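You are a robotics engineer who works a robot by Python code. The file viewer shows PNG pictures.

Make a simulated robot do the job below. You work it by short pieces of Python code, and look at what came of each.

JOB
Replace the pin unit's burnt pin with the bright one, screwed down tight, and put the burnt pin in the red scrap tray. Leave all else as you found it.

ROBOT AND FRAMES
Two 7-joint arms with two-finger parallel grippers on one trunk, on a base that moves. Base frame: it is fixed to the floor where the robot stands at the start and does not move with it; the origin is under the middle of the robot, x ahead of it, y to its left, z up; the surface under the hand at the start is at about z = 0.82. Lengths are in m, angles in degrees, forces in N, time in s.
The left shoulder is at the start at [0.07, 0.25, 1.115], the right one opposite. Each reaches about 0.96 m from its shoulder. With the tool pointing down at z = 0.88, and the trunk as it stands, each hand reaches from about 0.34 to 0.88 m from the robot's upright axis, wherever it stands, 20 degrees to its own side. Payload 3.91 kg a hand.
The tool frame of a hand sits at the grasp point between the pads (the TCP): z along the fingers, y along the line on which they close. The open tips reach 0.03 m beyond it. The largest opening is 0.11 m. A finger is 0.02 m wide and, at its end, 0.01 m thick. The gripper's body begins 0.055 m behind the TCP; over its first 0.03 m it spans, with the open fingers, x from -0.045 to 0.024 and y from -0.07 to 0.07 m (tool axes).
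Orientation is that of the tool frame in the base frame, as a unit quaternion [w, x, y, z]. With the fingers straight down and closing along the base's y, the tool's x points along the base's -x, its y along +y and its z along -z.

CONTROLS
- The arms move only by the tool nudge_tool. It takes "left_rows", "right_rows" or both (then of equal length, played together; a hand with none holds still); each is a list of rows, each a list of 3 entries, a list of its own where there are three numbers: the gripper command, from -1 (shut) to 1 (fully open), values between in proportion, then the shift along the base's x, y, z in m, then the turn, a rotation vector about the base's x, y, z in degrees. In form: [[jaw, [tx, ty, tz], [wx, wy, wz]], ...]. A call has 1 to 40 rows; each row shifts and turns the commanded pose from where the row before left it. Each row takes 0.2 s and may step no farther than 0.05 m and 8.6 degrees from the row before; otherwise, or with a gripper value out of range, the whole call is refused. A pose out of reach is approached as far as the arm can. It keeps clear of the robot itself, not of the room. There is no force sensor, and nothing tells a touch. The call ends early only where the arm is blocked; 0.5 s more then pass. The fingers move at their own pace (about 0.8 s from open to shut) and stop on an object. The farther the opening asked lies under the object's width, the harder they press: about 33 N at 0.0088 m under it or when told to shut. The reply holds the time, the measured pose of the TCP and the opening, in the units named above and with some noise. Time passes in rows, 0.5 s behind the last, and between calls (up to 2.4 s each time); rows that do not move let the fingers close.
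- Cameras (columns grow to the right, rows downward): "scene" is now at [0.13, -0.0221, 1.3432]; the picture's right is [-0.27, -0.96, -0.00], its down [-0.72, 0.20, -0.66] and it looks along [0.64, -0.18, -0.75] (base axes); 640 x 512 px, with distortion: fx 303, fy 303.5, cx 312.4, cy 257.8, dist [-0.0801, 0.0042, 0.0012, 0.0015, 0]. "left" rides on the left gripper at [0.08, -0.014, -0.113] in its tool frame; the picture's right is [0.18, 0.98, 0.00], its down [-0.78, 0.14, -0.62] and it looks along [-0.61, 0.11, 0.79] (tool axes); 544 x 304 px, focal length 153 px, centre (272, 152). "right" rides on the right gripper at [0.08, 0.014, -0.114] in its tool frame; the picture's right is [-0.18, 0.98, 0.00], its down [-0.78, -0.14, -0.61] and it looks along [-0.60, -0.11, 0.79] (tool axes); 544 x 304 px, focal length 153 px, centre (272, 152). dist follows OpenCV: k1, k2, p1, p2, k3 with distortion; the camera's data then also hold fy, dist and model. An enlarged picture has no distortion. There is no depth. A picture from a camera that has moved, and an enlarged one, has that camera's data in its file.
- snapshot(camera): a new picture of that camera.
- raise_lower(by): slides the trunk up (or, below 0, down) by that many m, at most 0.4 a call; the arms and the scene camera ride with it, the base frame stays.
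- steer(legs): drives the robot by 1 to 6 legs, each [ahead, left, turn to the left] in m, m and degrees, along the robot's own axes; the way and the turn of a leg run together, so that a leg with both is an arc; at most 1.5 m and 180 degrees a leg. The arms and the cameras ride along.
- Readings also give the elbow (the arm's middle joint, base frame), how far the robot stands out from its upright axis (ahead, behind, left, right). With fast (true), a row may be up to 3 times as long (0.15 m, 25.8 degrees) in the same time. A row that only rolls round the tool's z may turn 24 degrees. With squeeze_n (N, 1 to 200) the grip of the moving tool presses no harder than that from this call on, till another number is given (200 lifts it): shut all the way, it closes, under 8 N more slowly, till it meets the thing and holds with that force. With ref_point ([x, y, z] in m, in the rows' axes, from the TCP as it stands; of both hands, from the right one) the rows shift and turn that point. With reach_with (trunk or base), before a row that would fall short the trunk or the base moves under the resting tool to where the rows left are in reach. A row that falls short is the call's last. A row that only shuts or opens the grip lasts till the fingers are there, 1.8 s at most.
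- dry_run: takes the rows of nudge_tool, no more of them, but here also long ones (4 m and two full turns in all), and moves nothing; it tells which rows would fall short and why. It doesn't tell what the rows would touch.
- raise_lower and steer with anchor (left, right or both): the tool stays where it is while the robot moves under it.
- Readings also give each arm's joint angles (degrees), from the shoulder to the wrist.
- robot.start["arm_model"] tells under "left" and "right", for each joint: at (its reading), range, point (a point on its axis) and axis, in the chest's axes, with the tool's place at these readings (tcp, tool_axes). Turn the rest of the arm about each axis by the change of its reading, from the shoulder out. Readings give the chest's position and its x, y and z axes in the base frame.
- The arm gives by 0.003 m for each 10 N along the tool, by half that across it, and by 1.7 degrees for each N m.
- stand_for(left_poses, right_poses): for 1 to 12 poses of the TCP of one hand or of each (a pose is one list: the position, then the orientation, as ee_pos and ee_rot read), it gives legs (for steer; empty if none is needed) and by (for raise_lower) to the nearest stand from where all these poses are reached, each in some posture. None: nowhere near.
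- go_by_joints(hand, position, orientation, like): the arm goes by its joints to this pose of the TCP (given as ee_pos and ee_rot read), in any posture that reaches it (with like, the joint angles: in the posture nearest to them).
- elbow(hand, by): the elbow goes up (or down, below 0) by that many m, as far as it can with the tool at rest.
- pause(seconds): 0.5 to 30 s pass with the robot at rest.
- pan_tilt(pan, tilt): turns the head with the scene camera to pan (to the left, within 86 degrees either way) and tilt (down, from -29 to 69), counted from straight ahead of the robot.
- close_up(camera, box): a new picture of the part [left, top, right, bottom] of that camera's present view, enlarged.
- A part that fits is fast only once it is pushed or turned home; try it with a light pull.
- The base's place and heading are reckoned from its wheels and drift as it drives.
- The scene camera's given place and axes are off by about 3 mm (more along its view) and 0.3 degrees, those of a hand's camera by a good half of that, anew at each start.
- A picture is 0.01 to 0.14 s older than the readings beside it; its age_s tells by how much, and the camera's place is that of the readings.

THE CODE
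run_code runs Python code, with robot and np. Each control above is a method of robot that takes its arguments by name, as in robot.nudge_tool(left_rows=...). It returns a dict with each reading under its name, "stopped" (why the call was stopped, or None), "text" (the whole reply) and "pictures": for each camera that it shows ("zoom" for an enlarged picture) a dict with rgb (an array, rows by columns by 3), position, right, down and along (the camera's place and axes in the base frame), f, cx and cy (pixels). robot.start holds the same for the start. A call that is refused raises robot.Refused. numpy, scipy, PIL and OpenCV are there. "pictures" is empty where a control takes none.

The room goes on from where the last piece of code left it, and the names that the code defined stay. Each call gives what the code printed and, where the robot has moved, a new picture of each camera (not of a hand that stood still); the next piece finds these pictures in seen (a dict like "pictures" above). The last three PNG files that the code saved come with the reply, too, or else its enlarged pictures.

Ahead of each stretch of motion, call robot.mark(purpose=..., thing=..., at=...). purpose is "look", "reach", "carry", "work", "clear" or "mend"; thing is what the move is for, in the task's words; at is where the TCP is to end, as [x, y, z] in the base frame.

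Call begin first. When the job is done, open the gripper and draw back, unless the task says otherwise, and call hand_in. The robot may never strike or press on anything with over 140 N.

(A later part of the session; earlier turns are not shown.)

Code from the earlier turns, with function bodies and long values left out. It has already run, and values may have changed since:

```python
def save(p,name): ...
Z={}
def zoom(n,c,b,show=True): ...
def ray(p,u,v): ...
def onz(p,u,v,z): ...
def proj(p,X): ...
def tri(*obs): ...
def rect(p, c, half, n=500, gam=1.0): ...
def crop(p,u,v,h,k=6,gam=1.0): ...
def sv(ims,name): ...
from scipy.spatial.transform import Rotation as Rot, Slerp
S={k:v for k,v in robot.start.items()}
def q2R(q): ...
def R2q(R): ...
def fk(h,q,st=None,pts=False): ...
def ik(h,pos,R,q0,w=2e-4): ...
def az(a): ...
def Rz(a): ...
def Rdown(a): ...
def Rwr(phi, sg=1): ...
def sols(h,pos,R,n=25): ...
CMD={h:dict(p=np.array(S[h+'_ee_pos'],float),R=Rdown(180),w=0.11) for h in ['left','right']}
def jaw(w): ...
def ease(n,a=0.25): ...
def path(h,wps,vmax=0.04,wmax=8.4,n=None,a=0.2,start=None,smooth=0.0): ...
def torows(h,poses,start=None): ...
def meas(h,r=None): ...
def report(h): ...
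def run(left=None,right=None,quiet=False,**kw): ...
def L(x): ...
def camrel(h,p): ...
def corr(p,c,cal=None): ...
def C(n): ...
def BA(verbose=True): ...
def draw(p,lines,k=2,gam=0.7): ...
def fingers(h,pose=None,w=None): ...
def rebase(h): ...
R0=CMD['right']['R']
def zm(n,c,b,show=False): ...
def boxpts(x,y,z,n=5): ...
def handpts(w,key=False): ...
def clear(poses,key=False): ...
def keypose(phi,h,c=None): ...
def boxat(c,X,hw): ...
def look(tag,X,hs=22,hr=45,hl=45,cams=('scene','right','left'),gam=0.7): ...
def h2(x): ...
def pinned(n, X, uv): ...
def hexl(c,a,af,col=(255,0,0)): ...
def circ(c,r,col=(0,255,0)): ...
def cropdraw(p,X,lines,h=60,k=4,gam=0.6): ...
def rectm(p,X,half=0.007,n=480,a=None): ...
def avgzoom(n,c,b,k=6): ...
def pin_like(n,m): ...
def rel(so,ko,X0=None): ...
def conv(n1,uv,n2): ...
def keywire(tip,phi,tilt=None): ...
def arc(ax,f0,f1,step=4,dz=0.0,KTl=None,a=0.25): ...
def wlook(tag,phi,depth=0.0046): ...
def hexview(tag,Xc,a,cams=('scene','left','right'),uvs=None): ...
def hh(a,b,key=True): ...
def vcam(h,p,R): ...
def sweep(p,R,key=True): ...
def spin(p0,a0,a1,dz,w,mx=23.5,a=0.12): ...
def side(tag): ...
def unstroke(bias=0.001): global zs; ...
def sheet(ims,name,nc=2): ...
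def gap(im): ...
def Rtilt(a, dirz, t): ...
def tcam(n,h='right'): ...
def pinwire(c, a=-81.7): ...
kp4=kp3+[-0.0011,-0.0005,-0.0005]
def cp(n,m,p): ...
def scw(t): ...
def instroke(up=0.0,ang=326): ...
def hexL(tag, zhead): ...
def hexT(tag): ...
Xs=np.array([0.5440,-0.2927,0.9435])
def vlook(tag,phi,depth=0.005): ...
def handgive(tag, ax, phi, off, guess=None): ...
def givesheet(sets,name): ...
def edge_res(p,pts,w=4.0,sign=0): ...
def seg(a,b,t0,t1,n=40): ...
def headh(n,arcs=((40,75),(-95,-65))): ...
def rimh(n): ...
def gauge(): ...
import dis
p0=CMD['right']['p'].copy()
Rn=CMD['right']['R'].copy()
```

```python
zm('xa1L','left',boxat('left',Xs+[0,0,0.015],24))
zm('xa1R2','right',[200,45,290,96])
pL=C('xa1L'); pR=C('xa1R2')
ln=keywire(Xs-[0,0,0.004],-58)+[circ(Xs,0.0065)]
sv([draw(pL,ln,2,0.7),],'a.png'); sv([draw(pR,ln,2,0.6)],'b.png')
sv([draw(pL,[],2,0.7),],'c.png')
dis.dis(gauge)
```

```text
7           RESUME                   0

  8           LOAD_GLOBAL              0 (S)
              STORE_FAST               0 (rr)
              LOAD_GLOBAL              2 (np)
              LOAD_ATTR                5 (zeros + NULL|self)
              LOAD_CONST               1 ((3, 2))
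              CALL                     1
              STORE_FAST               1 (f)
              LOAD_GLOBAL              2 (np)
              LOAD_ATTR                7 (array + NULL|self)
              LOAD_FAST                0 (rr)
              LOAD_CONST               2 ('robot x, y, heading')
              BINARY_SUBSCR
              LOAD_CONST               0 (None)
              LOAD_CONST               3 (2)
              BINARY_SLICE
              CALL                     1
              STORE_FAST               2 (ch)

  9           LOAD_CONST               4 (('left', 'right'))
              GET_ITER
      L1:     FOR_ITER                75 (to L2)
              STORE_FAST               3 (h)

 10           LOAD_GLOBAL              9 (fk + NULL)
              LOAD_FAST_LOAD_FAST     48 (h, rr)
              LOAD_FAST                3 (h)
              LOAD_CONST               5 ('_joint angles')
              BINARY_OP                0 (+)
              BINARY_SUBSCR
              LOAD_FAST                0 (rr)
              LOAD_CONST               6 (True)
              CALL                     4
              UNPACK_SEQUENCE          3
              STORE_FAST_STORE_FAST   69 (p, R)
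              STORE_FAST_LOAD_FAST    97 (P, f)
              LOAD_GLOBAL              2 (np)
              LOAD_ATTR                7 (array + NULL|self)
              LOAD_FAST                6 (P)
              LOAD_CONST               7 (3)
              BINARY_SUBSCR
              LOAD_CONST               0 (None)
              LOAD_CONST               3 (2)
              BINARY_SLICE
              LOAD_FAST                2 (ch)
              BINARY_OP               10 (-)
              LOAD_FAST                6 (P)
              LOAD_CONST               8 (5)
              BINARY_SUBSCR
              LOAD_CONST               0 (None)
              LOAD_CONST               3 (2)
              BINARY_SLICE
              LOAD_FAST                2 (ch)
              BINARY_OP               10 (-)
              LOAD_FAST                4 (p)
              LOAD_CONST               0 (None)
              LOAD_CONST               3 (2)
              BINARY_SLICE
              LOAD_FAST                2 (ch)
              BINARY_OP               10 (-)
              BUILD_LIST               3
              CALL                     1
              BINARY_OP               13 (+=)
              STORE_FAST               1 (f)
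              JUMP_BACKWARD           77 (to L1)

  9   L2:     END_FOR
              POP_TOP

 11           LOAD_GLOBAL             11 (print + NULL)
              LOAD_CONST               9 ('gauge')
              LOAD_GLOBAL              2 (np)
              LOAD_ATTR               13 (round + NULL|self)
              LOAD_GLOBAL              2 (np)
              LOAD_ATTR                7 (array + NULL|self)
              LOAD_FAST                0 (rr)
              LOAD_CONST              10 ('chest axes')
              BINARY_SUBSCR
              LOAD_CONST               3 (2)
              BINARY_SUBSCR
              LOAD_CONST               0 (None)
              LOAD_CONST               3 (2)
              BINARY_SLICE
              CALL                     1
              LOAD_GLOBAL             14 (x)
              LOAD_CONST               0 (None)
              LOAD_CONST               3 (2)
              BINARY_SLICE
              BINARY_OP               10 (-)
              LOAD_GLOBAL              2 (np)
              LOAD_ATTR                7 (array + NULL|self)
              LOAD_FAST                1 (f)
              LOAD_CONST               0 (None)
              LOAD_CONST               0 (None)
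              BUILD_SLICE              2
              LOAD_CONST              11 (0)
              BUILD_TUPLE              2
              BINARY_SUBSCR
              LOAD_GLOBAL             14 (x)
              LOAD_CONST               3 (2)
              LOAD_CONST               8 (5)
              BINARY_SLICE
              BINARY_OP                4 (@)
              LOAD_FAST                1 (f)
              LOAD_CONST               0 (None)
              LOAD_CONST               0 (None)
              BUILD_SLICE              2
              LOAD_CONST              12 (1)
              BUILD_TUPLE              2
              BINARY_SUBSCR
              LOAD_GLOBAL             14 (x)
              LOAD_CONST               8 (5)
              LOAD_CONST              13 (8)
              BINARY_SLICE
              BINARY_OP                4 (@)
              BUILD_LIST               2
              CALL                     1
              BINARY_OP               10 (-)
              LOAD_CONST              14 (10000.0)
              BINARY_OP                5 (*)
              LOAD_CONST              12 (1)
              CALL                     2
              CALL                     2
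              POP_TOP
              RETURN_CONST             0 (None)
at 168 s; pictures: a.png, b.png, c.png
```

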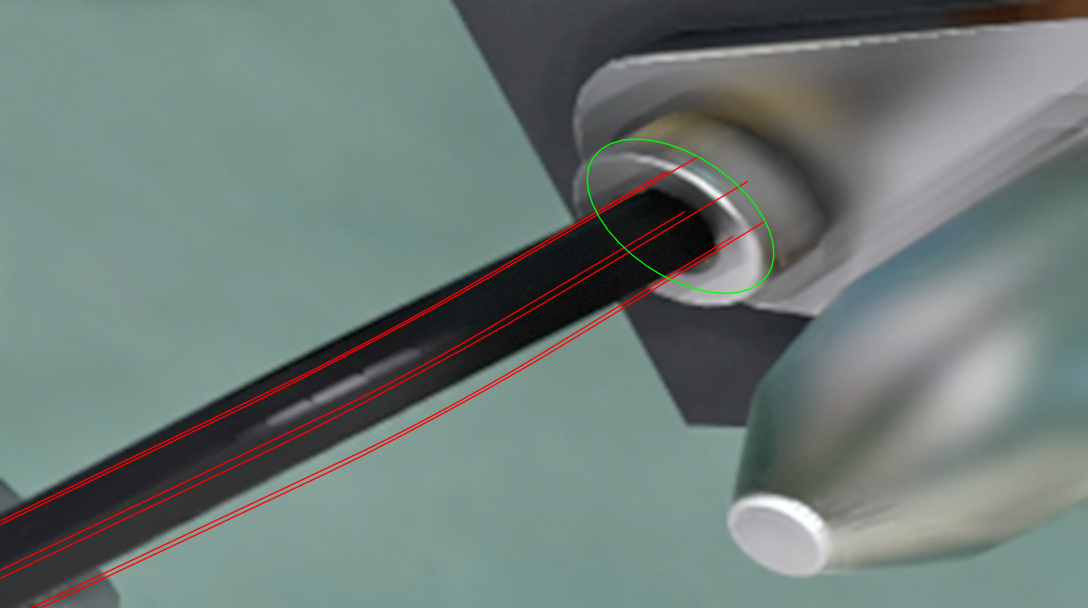

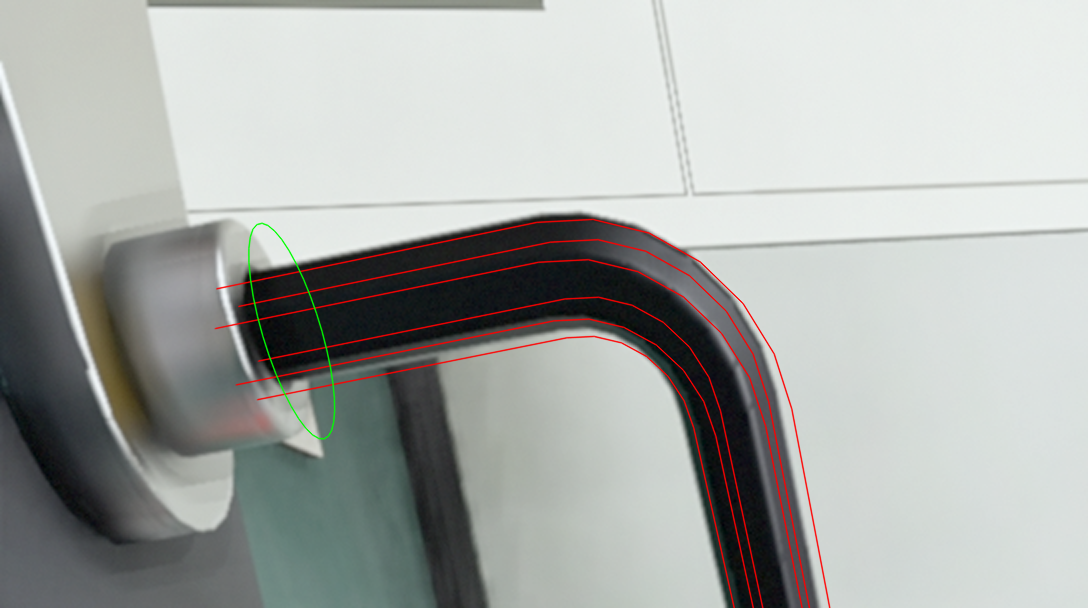

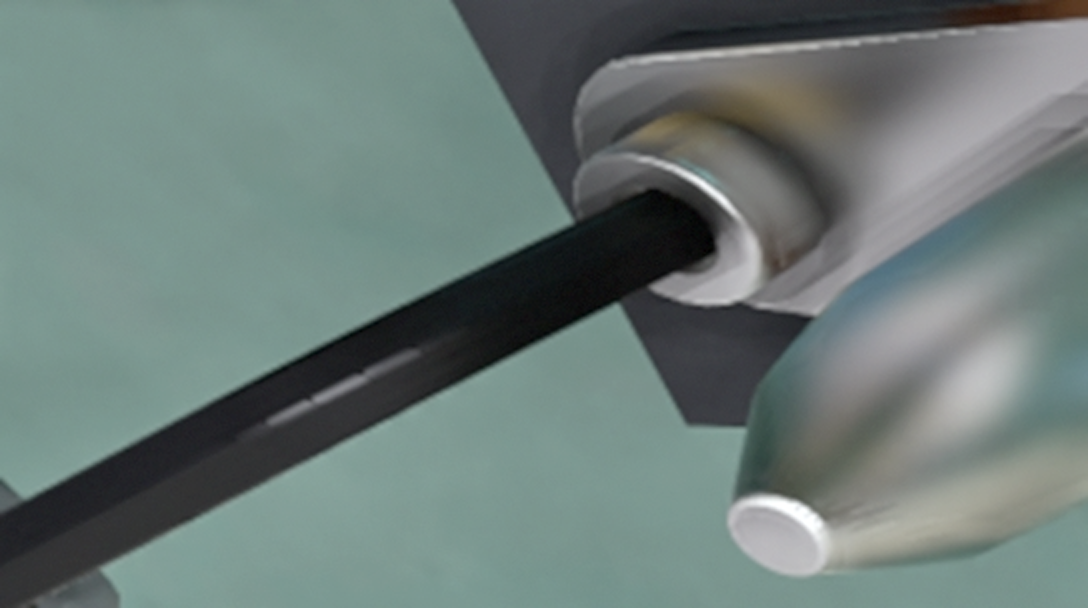

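```python
p1=CMD['right']['p'].copy(); tz=Rn[:,2]
robot.mark(purpose='mend',thing='hex key cocked in the screw',at=L(p1+tz*0.002))
run(right=[(p1+tz*d,Rn,0) for d in (0.001,0.002)])
gauge()
vlook('xa2',-59,0.0025)
zm('xa2L','left',boxat('left',Xs+[0,0,0.015],24))
sv([draw(C('xa2L'),keywire(Xs-[0,0,0.003],-59)+[circ(Xs,0.0065)],2,0.7),],'c.png')
```

```text
t 169.1 rows 2 chest [0.0037, -0.1017, 1.1181] [0.0014, -0.1026, 0.1]
right pos [ 0.5582 -0.3528  0.9741] err mm [ 1.39 -0.32  1.1 ] deg [-0.05 -0.25  0.1 ] w 0.0058 q [3.4, 49.9, -11.2, 130.0, 29.1, -21.7, 113.0]
gauge [ 0.3 -2.9]
fk-cmd tool mm [ 1.5989  3.7391 -1.8742] deg [-0.166  -0.4533  0.0908] chest [0.0032, -0.0012, 1.0] [ 0.1293 -0.1224  1.3464]
at 169 s; pictures: scene, a.png, b.png, c.png
```

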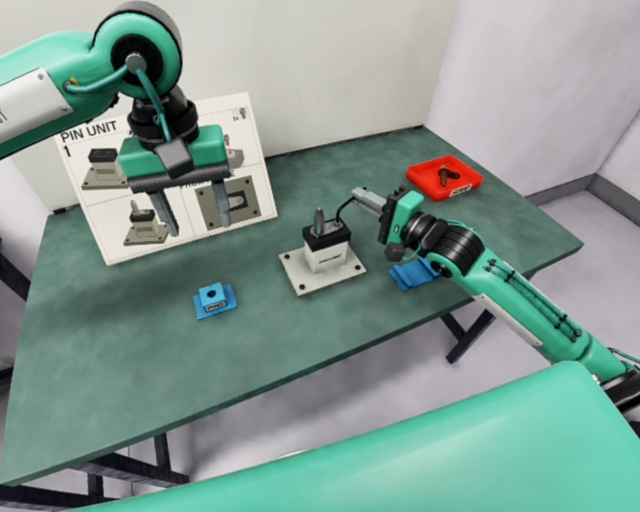

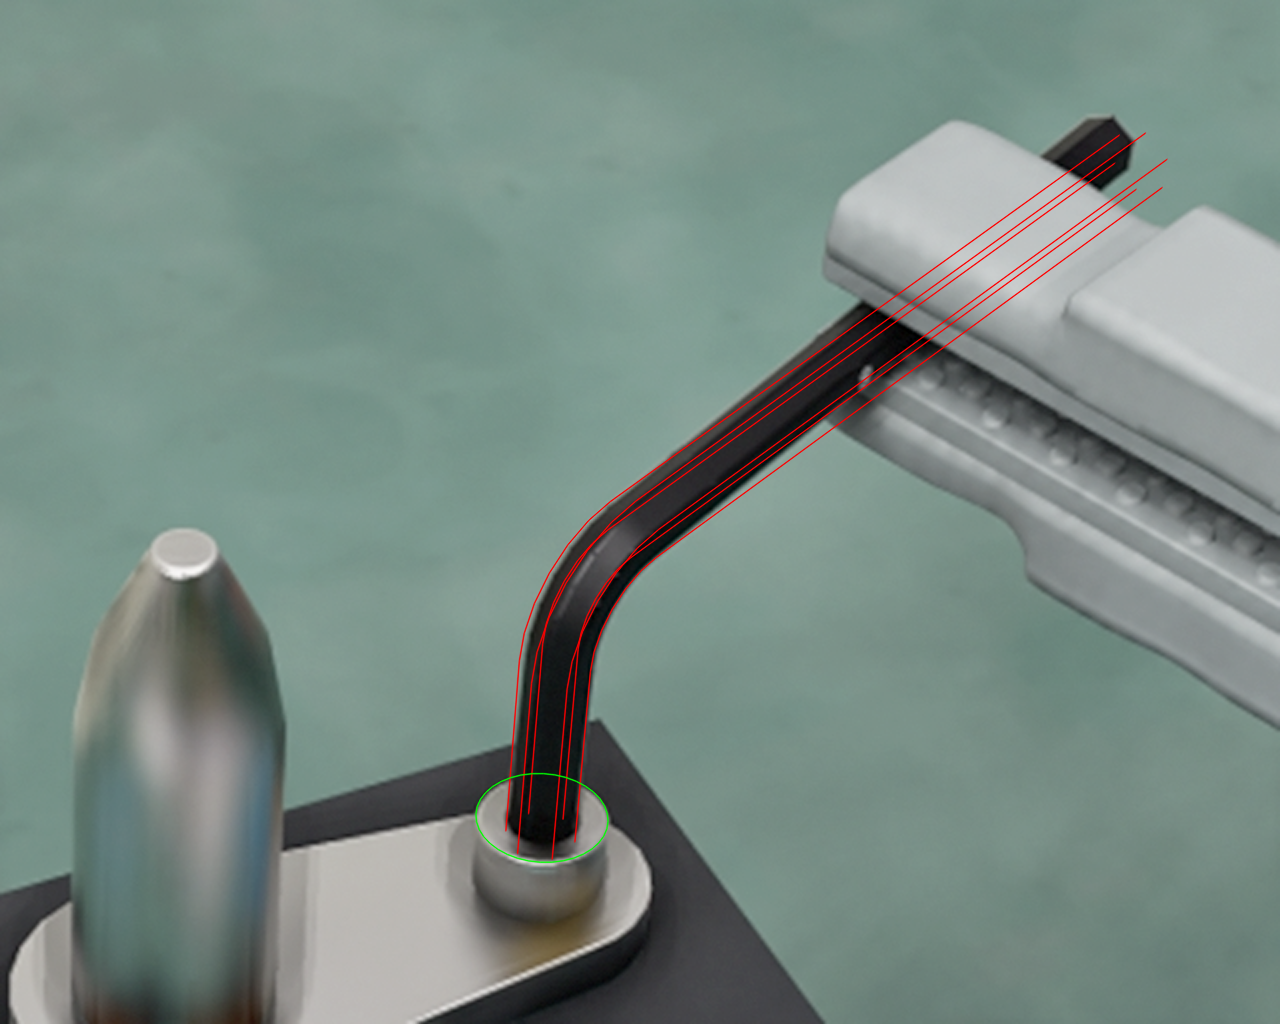

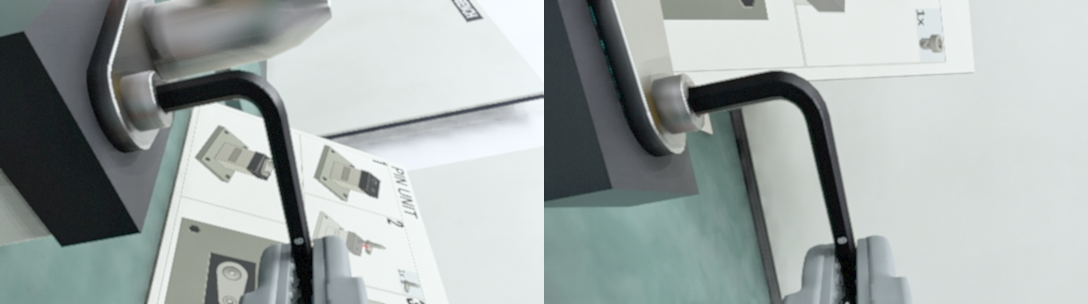

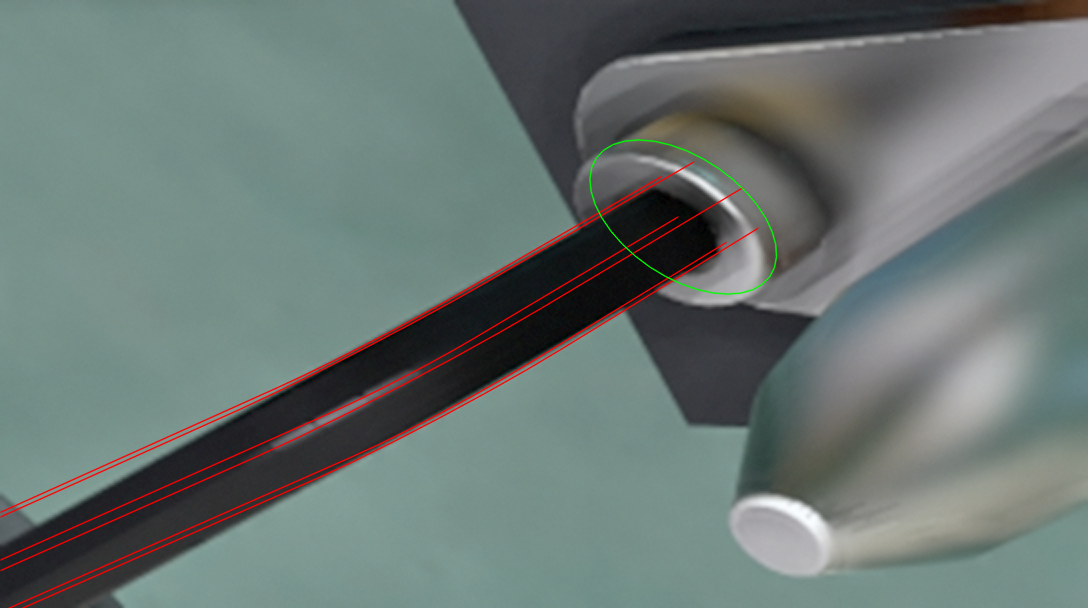

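```python
p2=CMD['right']['p'].copy()
robot.mark(purpose='clear',thing='hex key out of the screw',at=L(p2+[0,0,0.005]))
run(right=[(p2+[0,0,d],Rn,0) for d in (0.001,0.0025,0.005)])
gauge()
vlook('xa3',-57,-0.003)
zm('xa3L','left',boxat('left',Xs+[0,0,0.015],24))
sv([draw(C('xa3L'),[],2,0.7),],'c.png')
```

```text
t 170.0 rows 3 chest [0.0037, -0.1012, 1.1181] [0.0015, -0.1026, 0.2]
right pos [ 0.5571 -0.3508  0.9793] err mm [0.29 1.68 1.3 ] deg [ 0.21 -0.12  0.03] w 0.0058 q [3.9, 49.8, -11.0, 130.4, 29.5, -22.5, 113.3]
gauge [0.3 1. ]
fk-cmd tool mm [ 3.0294  4.0025 -1.2835] deg [ 0.166  -0.3365  0.1083] chest [0.0032, -0.0008, 1.0] [ 0.1293 -0.1219  1.3464]
at 170 s; pictures: scene, right, a.png, b.png, c.png
```

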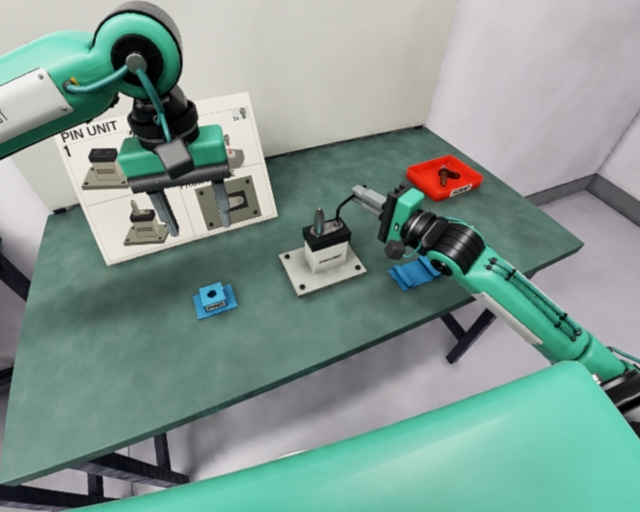

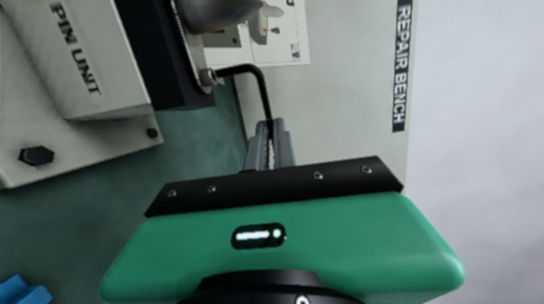

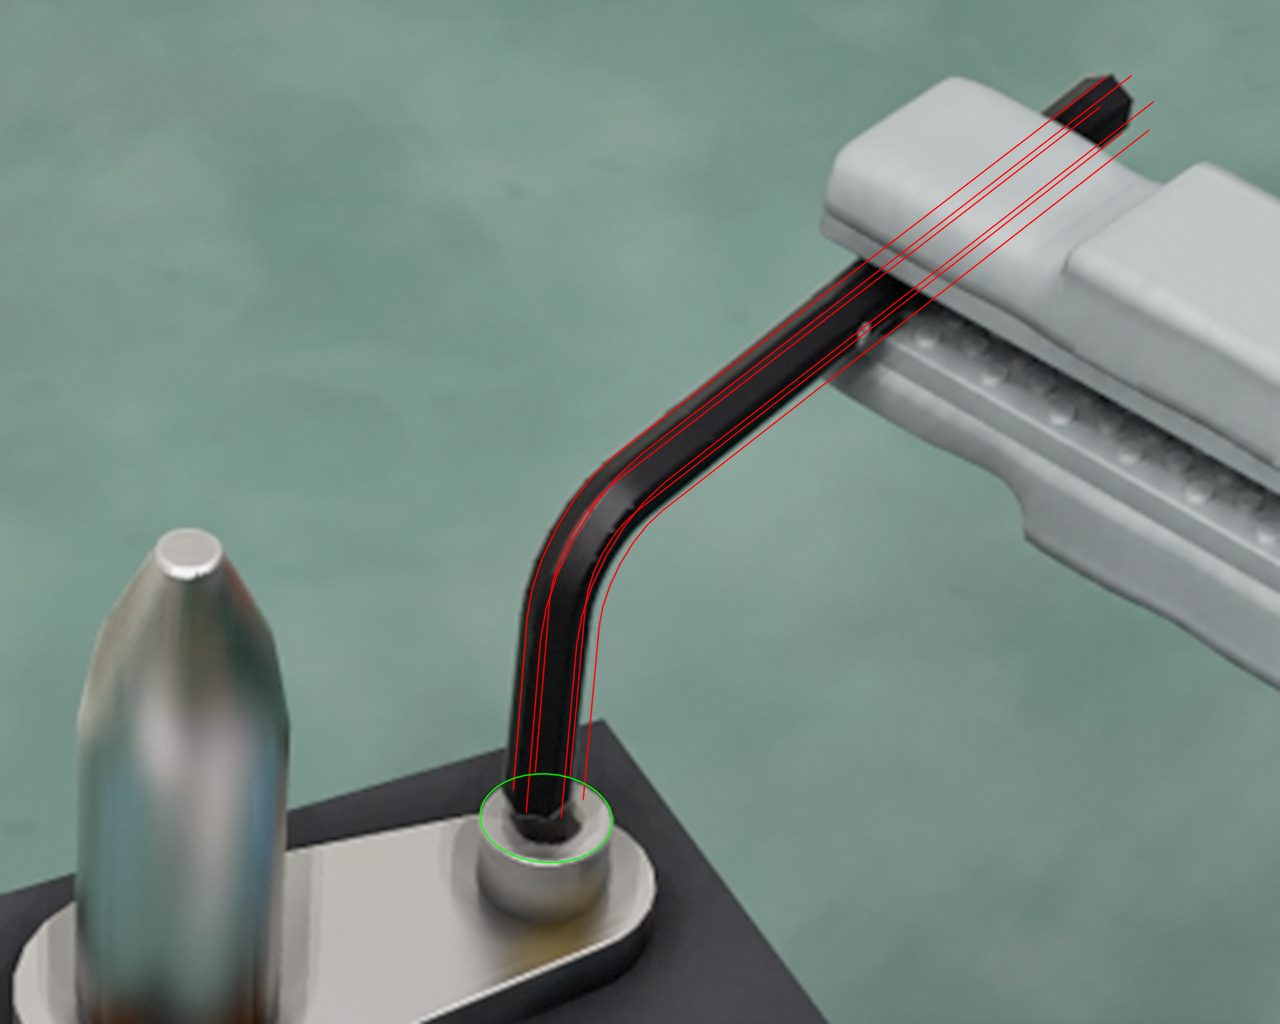

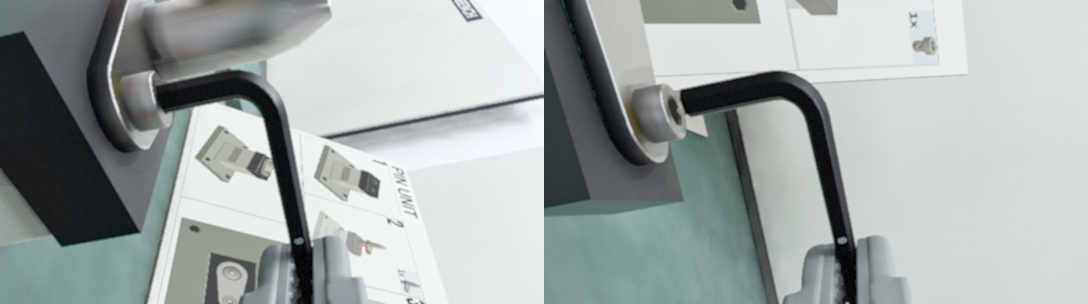

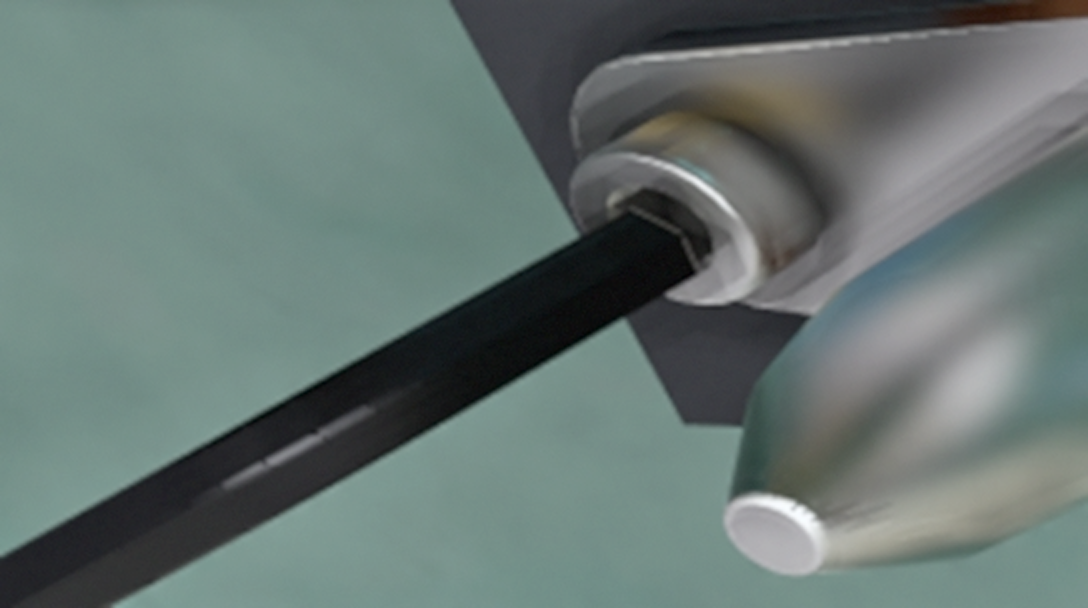

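```python
zm('xa4R','right',[185,25,345,160])
for k in ['g23','g27','xa4R']:
    print(k, Z[k]['rgb'].shape, Z[k]['position'], Z[k]['f'], Z[k]['cx'], Z[k]['cy'])
sv([draw(C('g23'),[],2,0.7),draw(C('g27'),[],2,0.7),draw(C('xa4R'),[],2,0.7)],'a.png')
zm('xa4S','scene',boxat('scene',np.array([0.4476,-0.42,0.835]),40))
sv([draw(C('xa4S'),[],2,0.7)],'b.png')
print(list(Z.keys()))
```

```text
g23 (304, 544, 3) [ 0.4404 -0.5244  0.9726] 343.6 287.8 286.0
g27 (304, 544, 3) [ 0.4423 -0.5241  0.9714] 343.6 287.8 286.0
xa4R (304, 544, 3) [ 0.4185 -0.3386  0.992 ] 343.6 287.8 286.0
['board', 'unit', 'spare', 'holder', 'tray', 'board_r', 'unitL', 'unitR', 'keyR', 'spareL', 'spareR', 'head', 'fingL', 'fingR', 'keyend', 'scrR', 'k2', 'k3', 'k4', 'g1', 'g2', 'g3', 'g4', 'g5', 'g6', 'g7', 'g8', 'g9', 'g10', 'g11', 'g12', 'u2', 'uL2', 'u2s', 'i1S', 'i1R', 'i1L', 'hxR', 'hxS', 'hxL', 'i2S', 'i2R', 'i2L', 'i3S', 'i3R', 'i3L', 'w0', 'w0R', 'w1', 'w1R', 'w2', 'w2R', 'w3', 'w3R', 'o1L', 'h1scene', 'h1left', 's1S', 's1R', 's1L', 's2S', 's2R', 's2L', 's3L', 's4S', 's4R', 's4L', 'sd1', 'sd2', 'sd3', 's5L', 'sd4', 's6L', 'sd5', 'sdp', 'g20', 'g21', 'g22', 'g23', 'p1R', 'p1S', 'n1R', 'n1S', 't1S', 'n1L', 'p1L', 'q1R', 'q1S', 'q2R', 'q2S', 'q2Rb', 'q3R', 'q3S', 'q3L', 't2S', 't2R', 't3R', 'q4R', 'q4S', 'p2S', 'q5R', 'q5Rb', 'q6R', 'q6S', 'q6L', 'q7R', 'q7S', 'q7L', 'g24', 'q8S', 'g25', 'g26', 'g27', 'r1S', 'r1R', 'r1L', 'r2L', 'r2R', 'in0', 'r3R', 'r3L', 'in1', 'r4S', 'r4L', 'sd9', 'sd10', 'r5L', 'hx1', 'sd11', 'hx2', 'z1', 'z2', 'ht0', 'ht1', 'sdx', 'ht2', 'hx3', 'g28', 'j1S', 'j1R', 'j1L', 'j2R', 'v0', 'v0R', 'j3S', 'j3R', 'j3L', 'j4S', 'j4R', 'j4L', 'j5R', 'v1', 'v1R', 'v2', 'v2R', 'v3', 'v3R', 'v4', 'v4R', 'v5', 'v5R', 'v6', 'v6R', 'v7', 'v7R', 'nowS', 'nowL', 'nowR', 'h9scene', 'h9left', 'h9right',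 'g30', 'g31', 'g32', 'v8', 'v8R', 'g33', 'xa0', 'xa0R', 'xa1', 'xa1R', 'xa1L', 'xa1R2', 'xa2', 'xa2R', 'xa2L', 'xa3', 'xa3R', 'xa3L', 'xa4R', 'xa4S']
at 170 s; pictures: b.png
```

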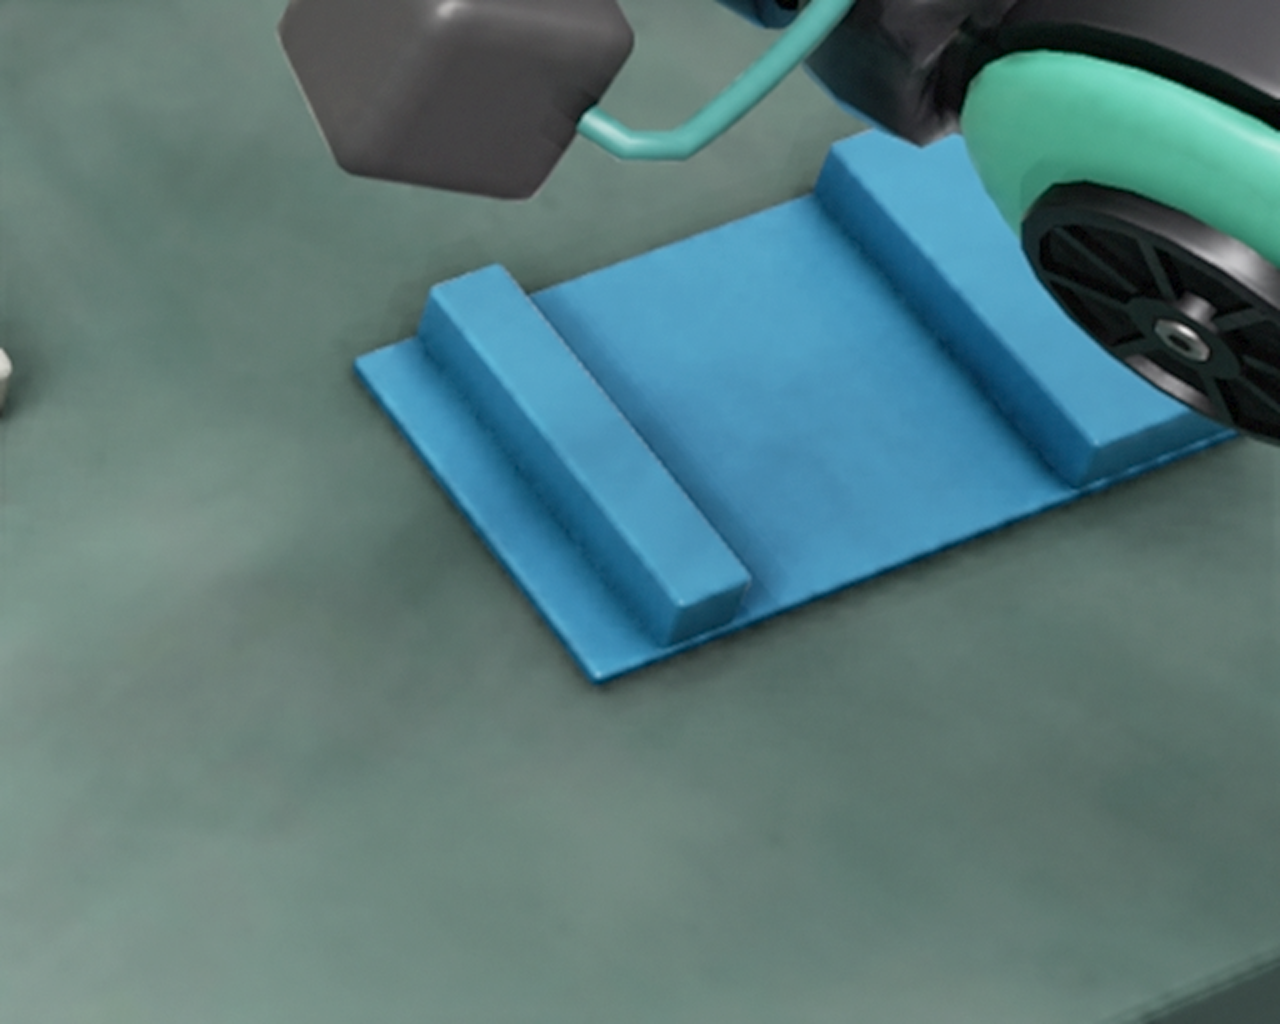

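```python
sv([draw(C('g23'),[],2,0.7)],'a.png'); sv([draw(C('g27'),[],2,0.7)],'b.png'); sv([draw(C('xa4R'),[],2,0.7)],'c.png')
```

```text
at 170 s; pictures: a.png, b.png, c.png
```

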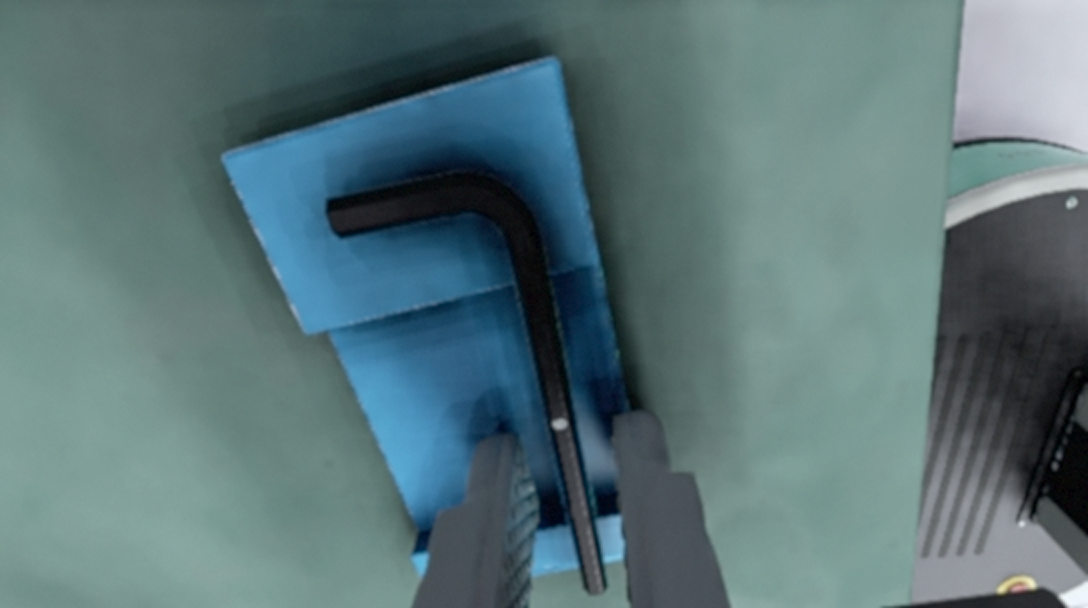

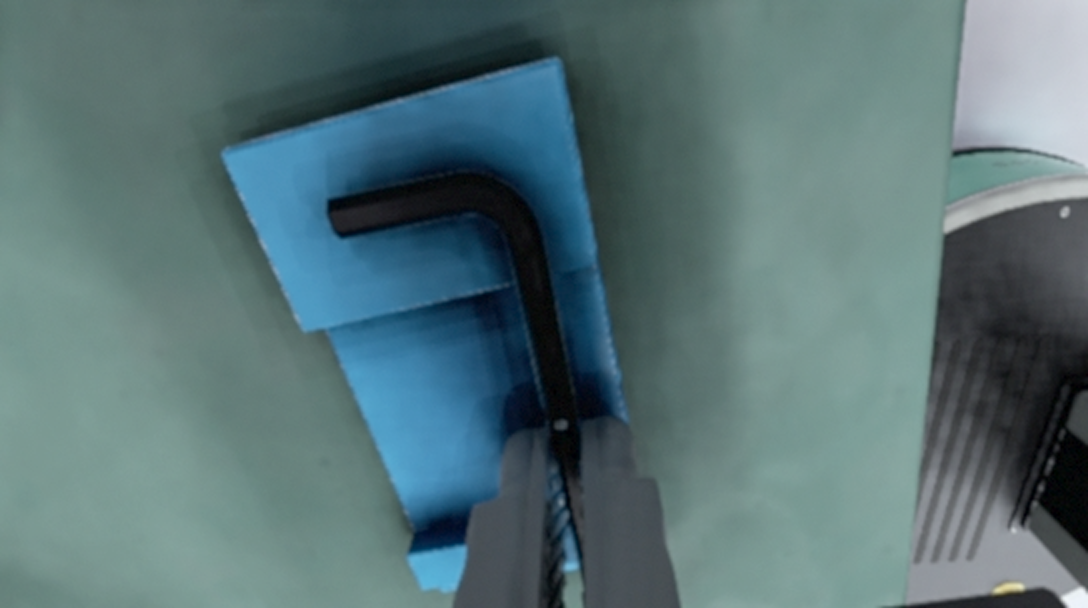

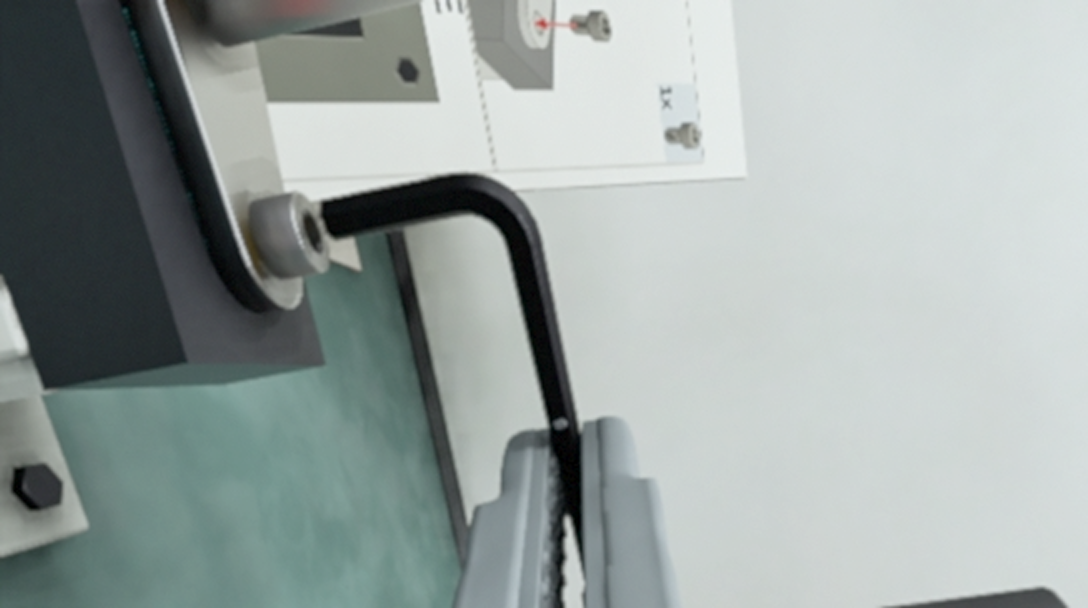

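```python
sv([draw(C('holder'),[],2,0.7)],'a.png'); sv([draw(C('keyR'),[],2,0.7)],'b.png')
print(C('holder')['position'],C('keyR')['position'])
```

```text
[ 0.1313 -0.0259  1.3392] [ 0.3713 -0.3496  1.2178]
at 170 s; pictures: a.png, b.png
```

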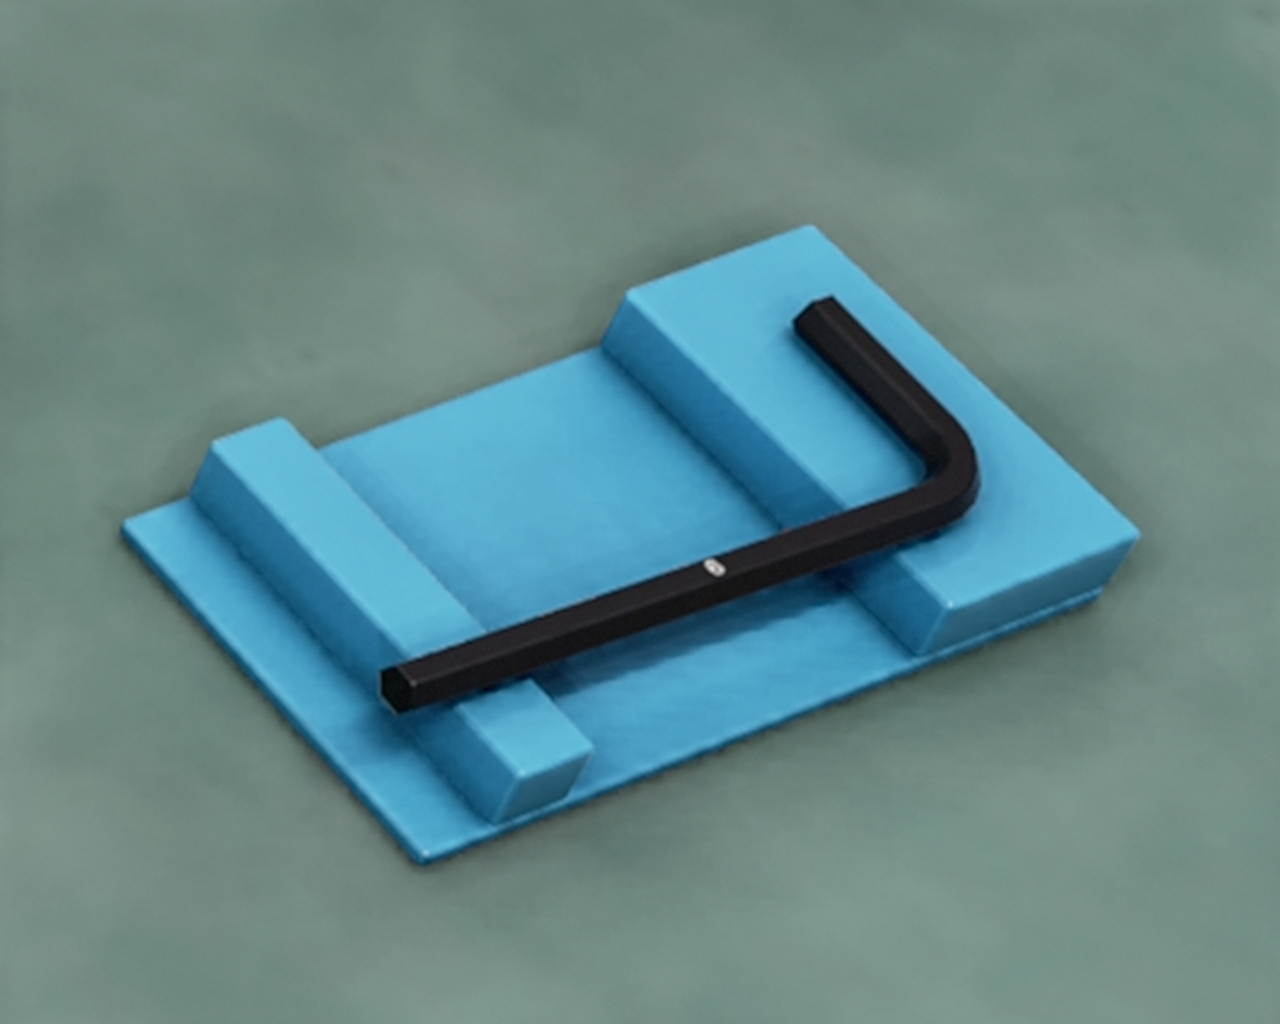

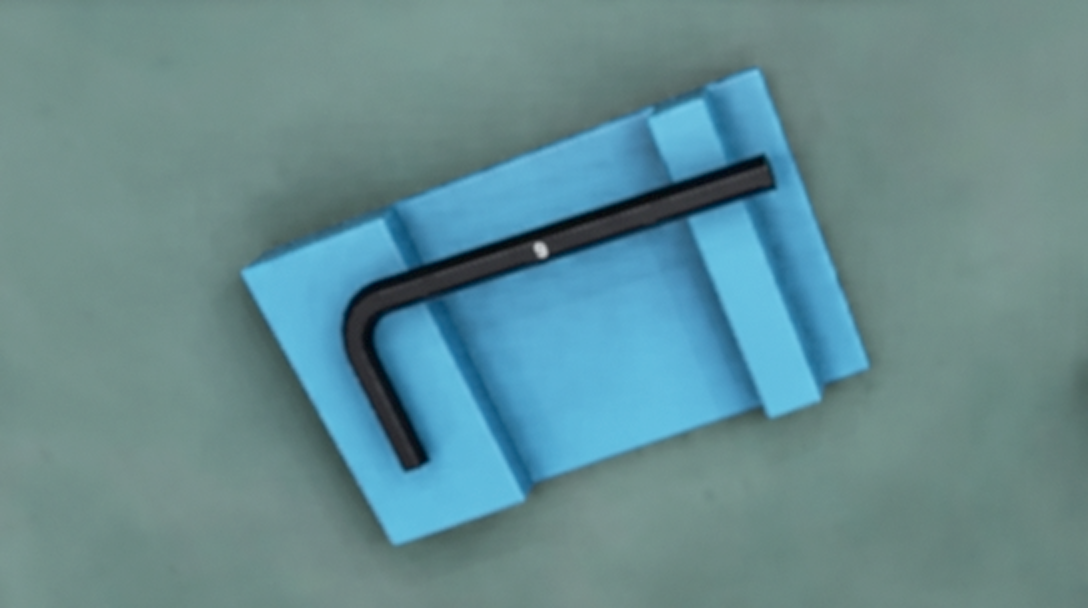

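```python
Rk=R0@Rot.from_euler('y',-3.7,degrees=True).as_matrix()
Kc=kp4+R0@np.array([0,0,0.0215])
pk=Kc-Rk@np.array([0,0,0.0227])
print(pk, np.degrees(Rot.from_matrix(Rk@Rn.T).magnitude()), Rot.from_matrix(Rk@Rn.T).as_rotvec(degrees=True))
pc=CMD['right']['p'].copy()
sl=Slerp([0,1],Rot.from_matrix([Rn,Rk]))
wps=[(pc+[0,-0.001,0.018],Rn,0),(pc+[-0.02,-0.035,0.035],sl(0.15).as_matrix(),0),(np.array([0.47,-0.44,0.97]),sl(0.7).as_matrix(),0),(pk+[0,0,0.05],Rk,0),(pk+[0,0,0.005],Rk,0)]
P=path('right',wps,vmax=0.03,smooth=1.0)
print(len(P)); print(clear(P,True))
r=robot.dry_run(right_rows=torows('right',P)); print(r['text'])
q=np.array(S['right_joint angles'])
for (p,R,w) in P:
    o=ik('right',p,R,q); 
    q=o[0] if isinstance(o,tuple) else o
    f=fk('right',q,S,True)
    print(np.round(p,3),np.round(q).astype(int),'elbow',np.round(f[2][3],2),'wr',np.round(f[2][5],2), np.round(np.linalg.norm(f[0]-p)*1000,1))
```

```text
[ 0.4477 -0.4442  0.8604] 160.50949784821157 [-108.5201  -38.5356  111.8109]
25
[[ 21  26  75]
 [ 28  29  83]
 [ 31  36  89]
 [ 31  50  94]
 [ 36  67 100]
 [ 45  83 103]
 [ 55  98 104]
 [ 68 104 100]
 [ 80 111  94]
 [ 83 116  88]
 [ 87 122  83]
 [ 90 128  79]
 [ 93 136  76]
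 [ 98 139  74]
 [100 144  73]
 [101 148  70]
 [101 152  66]
 [102 155  60]
 [106 158  56]
 [112 154  52]
 [ 99 142  45]
 [ 85 135  31]
 [ 82 135  16]
 [ 81 135   2]
 [ 81 135  -5]]
every row is in reach
[ 0.557 -0.353  0.985] [  5  50 -11 130  30 -23 114] elbow [ 0.11 -0.66  0.86] wr [ 0.39 -0.45  0.99] 0.0
[ 0.555 -0.356  0.993] [  5  52 -11 131  32 -23 114] elbow [ 0.11 -0.66  0.87] wr [ 0.39 -0.45  0.99] 0.0
[ 0.551 -0.363  1.   ] [  7  60 -13 130  36 -17 112] elbow [ 0.11 -0.7   0.92] wr [ 0.39 -0.47  1.  ] 0.0
[ 0.546 -0.372  1.005] [ 11  72 -20 128  40  -8 111] elbow [ 0.11 -0.73  0.99] wr [ 0.4  -0.49  1.01] 0.0
[ 0.539 -0.383  1.01 ] [ 34  83 -47 127  31   3 122] elbow [ 0.12 -0.75  1.07] wr [ 0.4  -0.52  1.03] 0.0
[ 0.532 -0.391  1.01 ] [ 50  86 -63 124  -2  11 151] elbow [ 0.11 -0.75  1.09] wr [ 0.41 -0.53  1.03] 0.0
[ 0.526 -0.396  1.006] [ 53  86 -65 122 -16  18 160] elbow [ 0.11 -0.75  1.1 ] wr [ 0.42 -0.55  1.04] 0.0
[ 0.52  -0.401  1.002] [ 55  86 -65 120 -24  26 162] elbow [ 0.11 -0.75  1.1 ] wr [ 0.43 -0.56  1.05] 0.0
[ 0.513 -0.406  0.998] [ 56  86 -65 119 -30  33 162] elbow [ 0.11 -0.75  1.1 ] wr [ 0.43 -0.57  1.06] 0.0
[ 0.507 -0.411  0.994] [ 58  86 -65 117 -35  40 162] elbow [ 0.12 -0.75  1.1 ] wr [ 0.44 -0.57  1.07] 0.0
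[ 0.501 -0.416  0.99 ] [ 59  85 -64 116 -40  46 160] elbow [ 0.12 -0.75  1.1 ] wr [ 0.45 -0.58  1.08] 0.0
[ 0.495 -0.421  0.986] [ 61  84 -64 115 -44  53 159] elbow [ 0.13 -0.75  1.1 ] wr [ 0.46 -0.58  1.09] 0.0
[ 0.488 -0.426  0.982] [ 62  83 -63 114 -48  59 157] elbow [ 0.13 -0.75  1.1 ] wr [ 0.46 -0.57  1.1 ] 0.0
[ 0.482 -0.431  0.978] [ 63  82 -63 114 -53  64 154] elbow [ 0.14 -0.74  1.09] wr [ 0.46 -0.57  1.11] 0.0
[ 0.476 -0.435  0.974] [ 65  81 -63 115 -57  69 152] elbow [ 0.14 -0.74  1.09] wr [ 0.47 -0.56  1.11] 0.0
[ 0.47  -0.439  0.968] [ 66  80 -63 115 -61  74 149] elbow [ 0.15 -0.74  1.09] wr [ 0.47 -0.55  1.12] 0.0
[ 0.466 -0.441  0.959] [ 67  79 -64 116 -66  78 147] elbow [ 0.16 -0.74  1.09] wr [ 0.47 -0.54  1.12] 0.0
[ 0.462 -0.442  0.948] [ 67  78 -64 117 -71  81 144] elbow [ 0.17 -0.74  1.09] wr [ 0.47 -0.52  1.12] 0.0
[ 0.458 -0.442  0.938] [ 68  76 -65 119 -77  84 142] elbow [ 0.18 -0.73  1.08] wr [ 0.47 -0.5   1.12] 0.0
[ 0.454 -0.443  0.928] [ 68  75 -66 121 -82  87 139] elbow [ 0.19 -0.73  1.08] wr [ 0.46 -0.49  1.11] 0.0
[ 0.451 -0.444  0.917] [ 68  74 -68 123 -88  90 136] elbow [ 0.19 -0.73  1.08] wr [ 0.45 -0.47  1.1 ] 0.0
[ 0.449 -0.444  0.901] [ 68  73 -69 124 -93  90 135] elbow [ 0.2  -0.73  1.07] wr [ 0.45 -0.46  1.09] 0.0
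[ 0.448 -0.444  0.886] [ 66  73 -70 124 -95  89 134] elbow [ 0.2  -0.73  1.07] wr [ 0.45 -0.46  1.08] 0.0
[ 0.448 -0.444  0.873] [ 65  73 -71 124 -96  87 134] elbow [ 0.2  -0.73  1.07] wr [ 0.45 -0.46  1.06] 0.0
[ 0.448 -0.444  0.865] [ 64  73 -72 124 -97  86 134] elbow [ 0.2  -0.73  1.07] wr [ 0.45 -0.46  1.05] 0.0
at 170 s; pictures: scene
```

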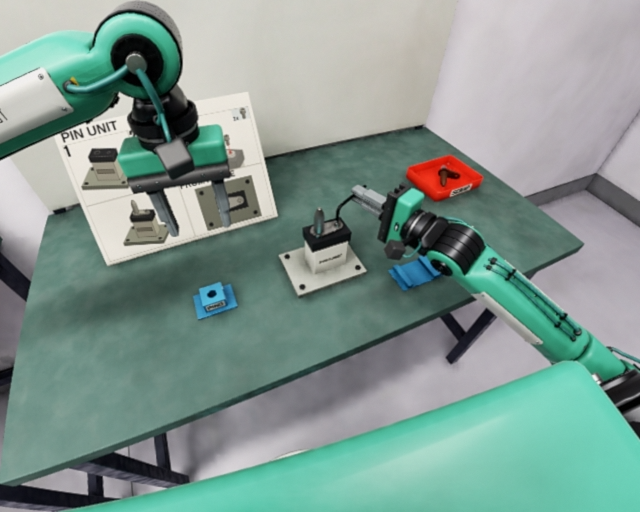

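```python
robot.mark(purpose='carry',thing='hex key back to its holder',at=L(pk))
run(right=P)
zm('xa5R','right',[185,25,345,160])
sv([draw(C('xa5R'),[],2,0.7)],'a.png')
zm('xa5S','scene',boxat('scene',np.array([0.4476,-0.46,0.84]),34))
sv([draw(C('xa5S'),[],2,0.7)],'b.png')
```

```text
t 176.3 rows 25 chest [0.0031, -0.1021, 1.1218] [0.0015, -0.1026, 0.1]
right pos [ 0.4484 -0.4442  0.8663] err mm [ 0.65 -0.04  0.95] deg [-0.14  0.13 -0.02] w 0.0058 q [81.8, 73.8, -91.5, 124.4, -94.8, 81.0, 135.2]
at 176 s; pictures: scene, right, a.png, b.png
```

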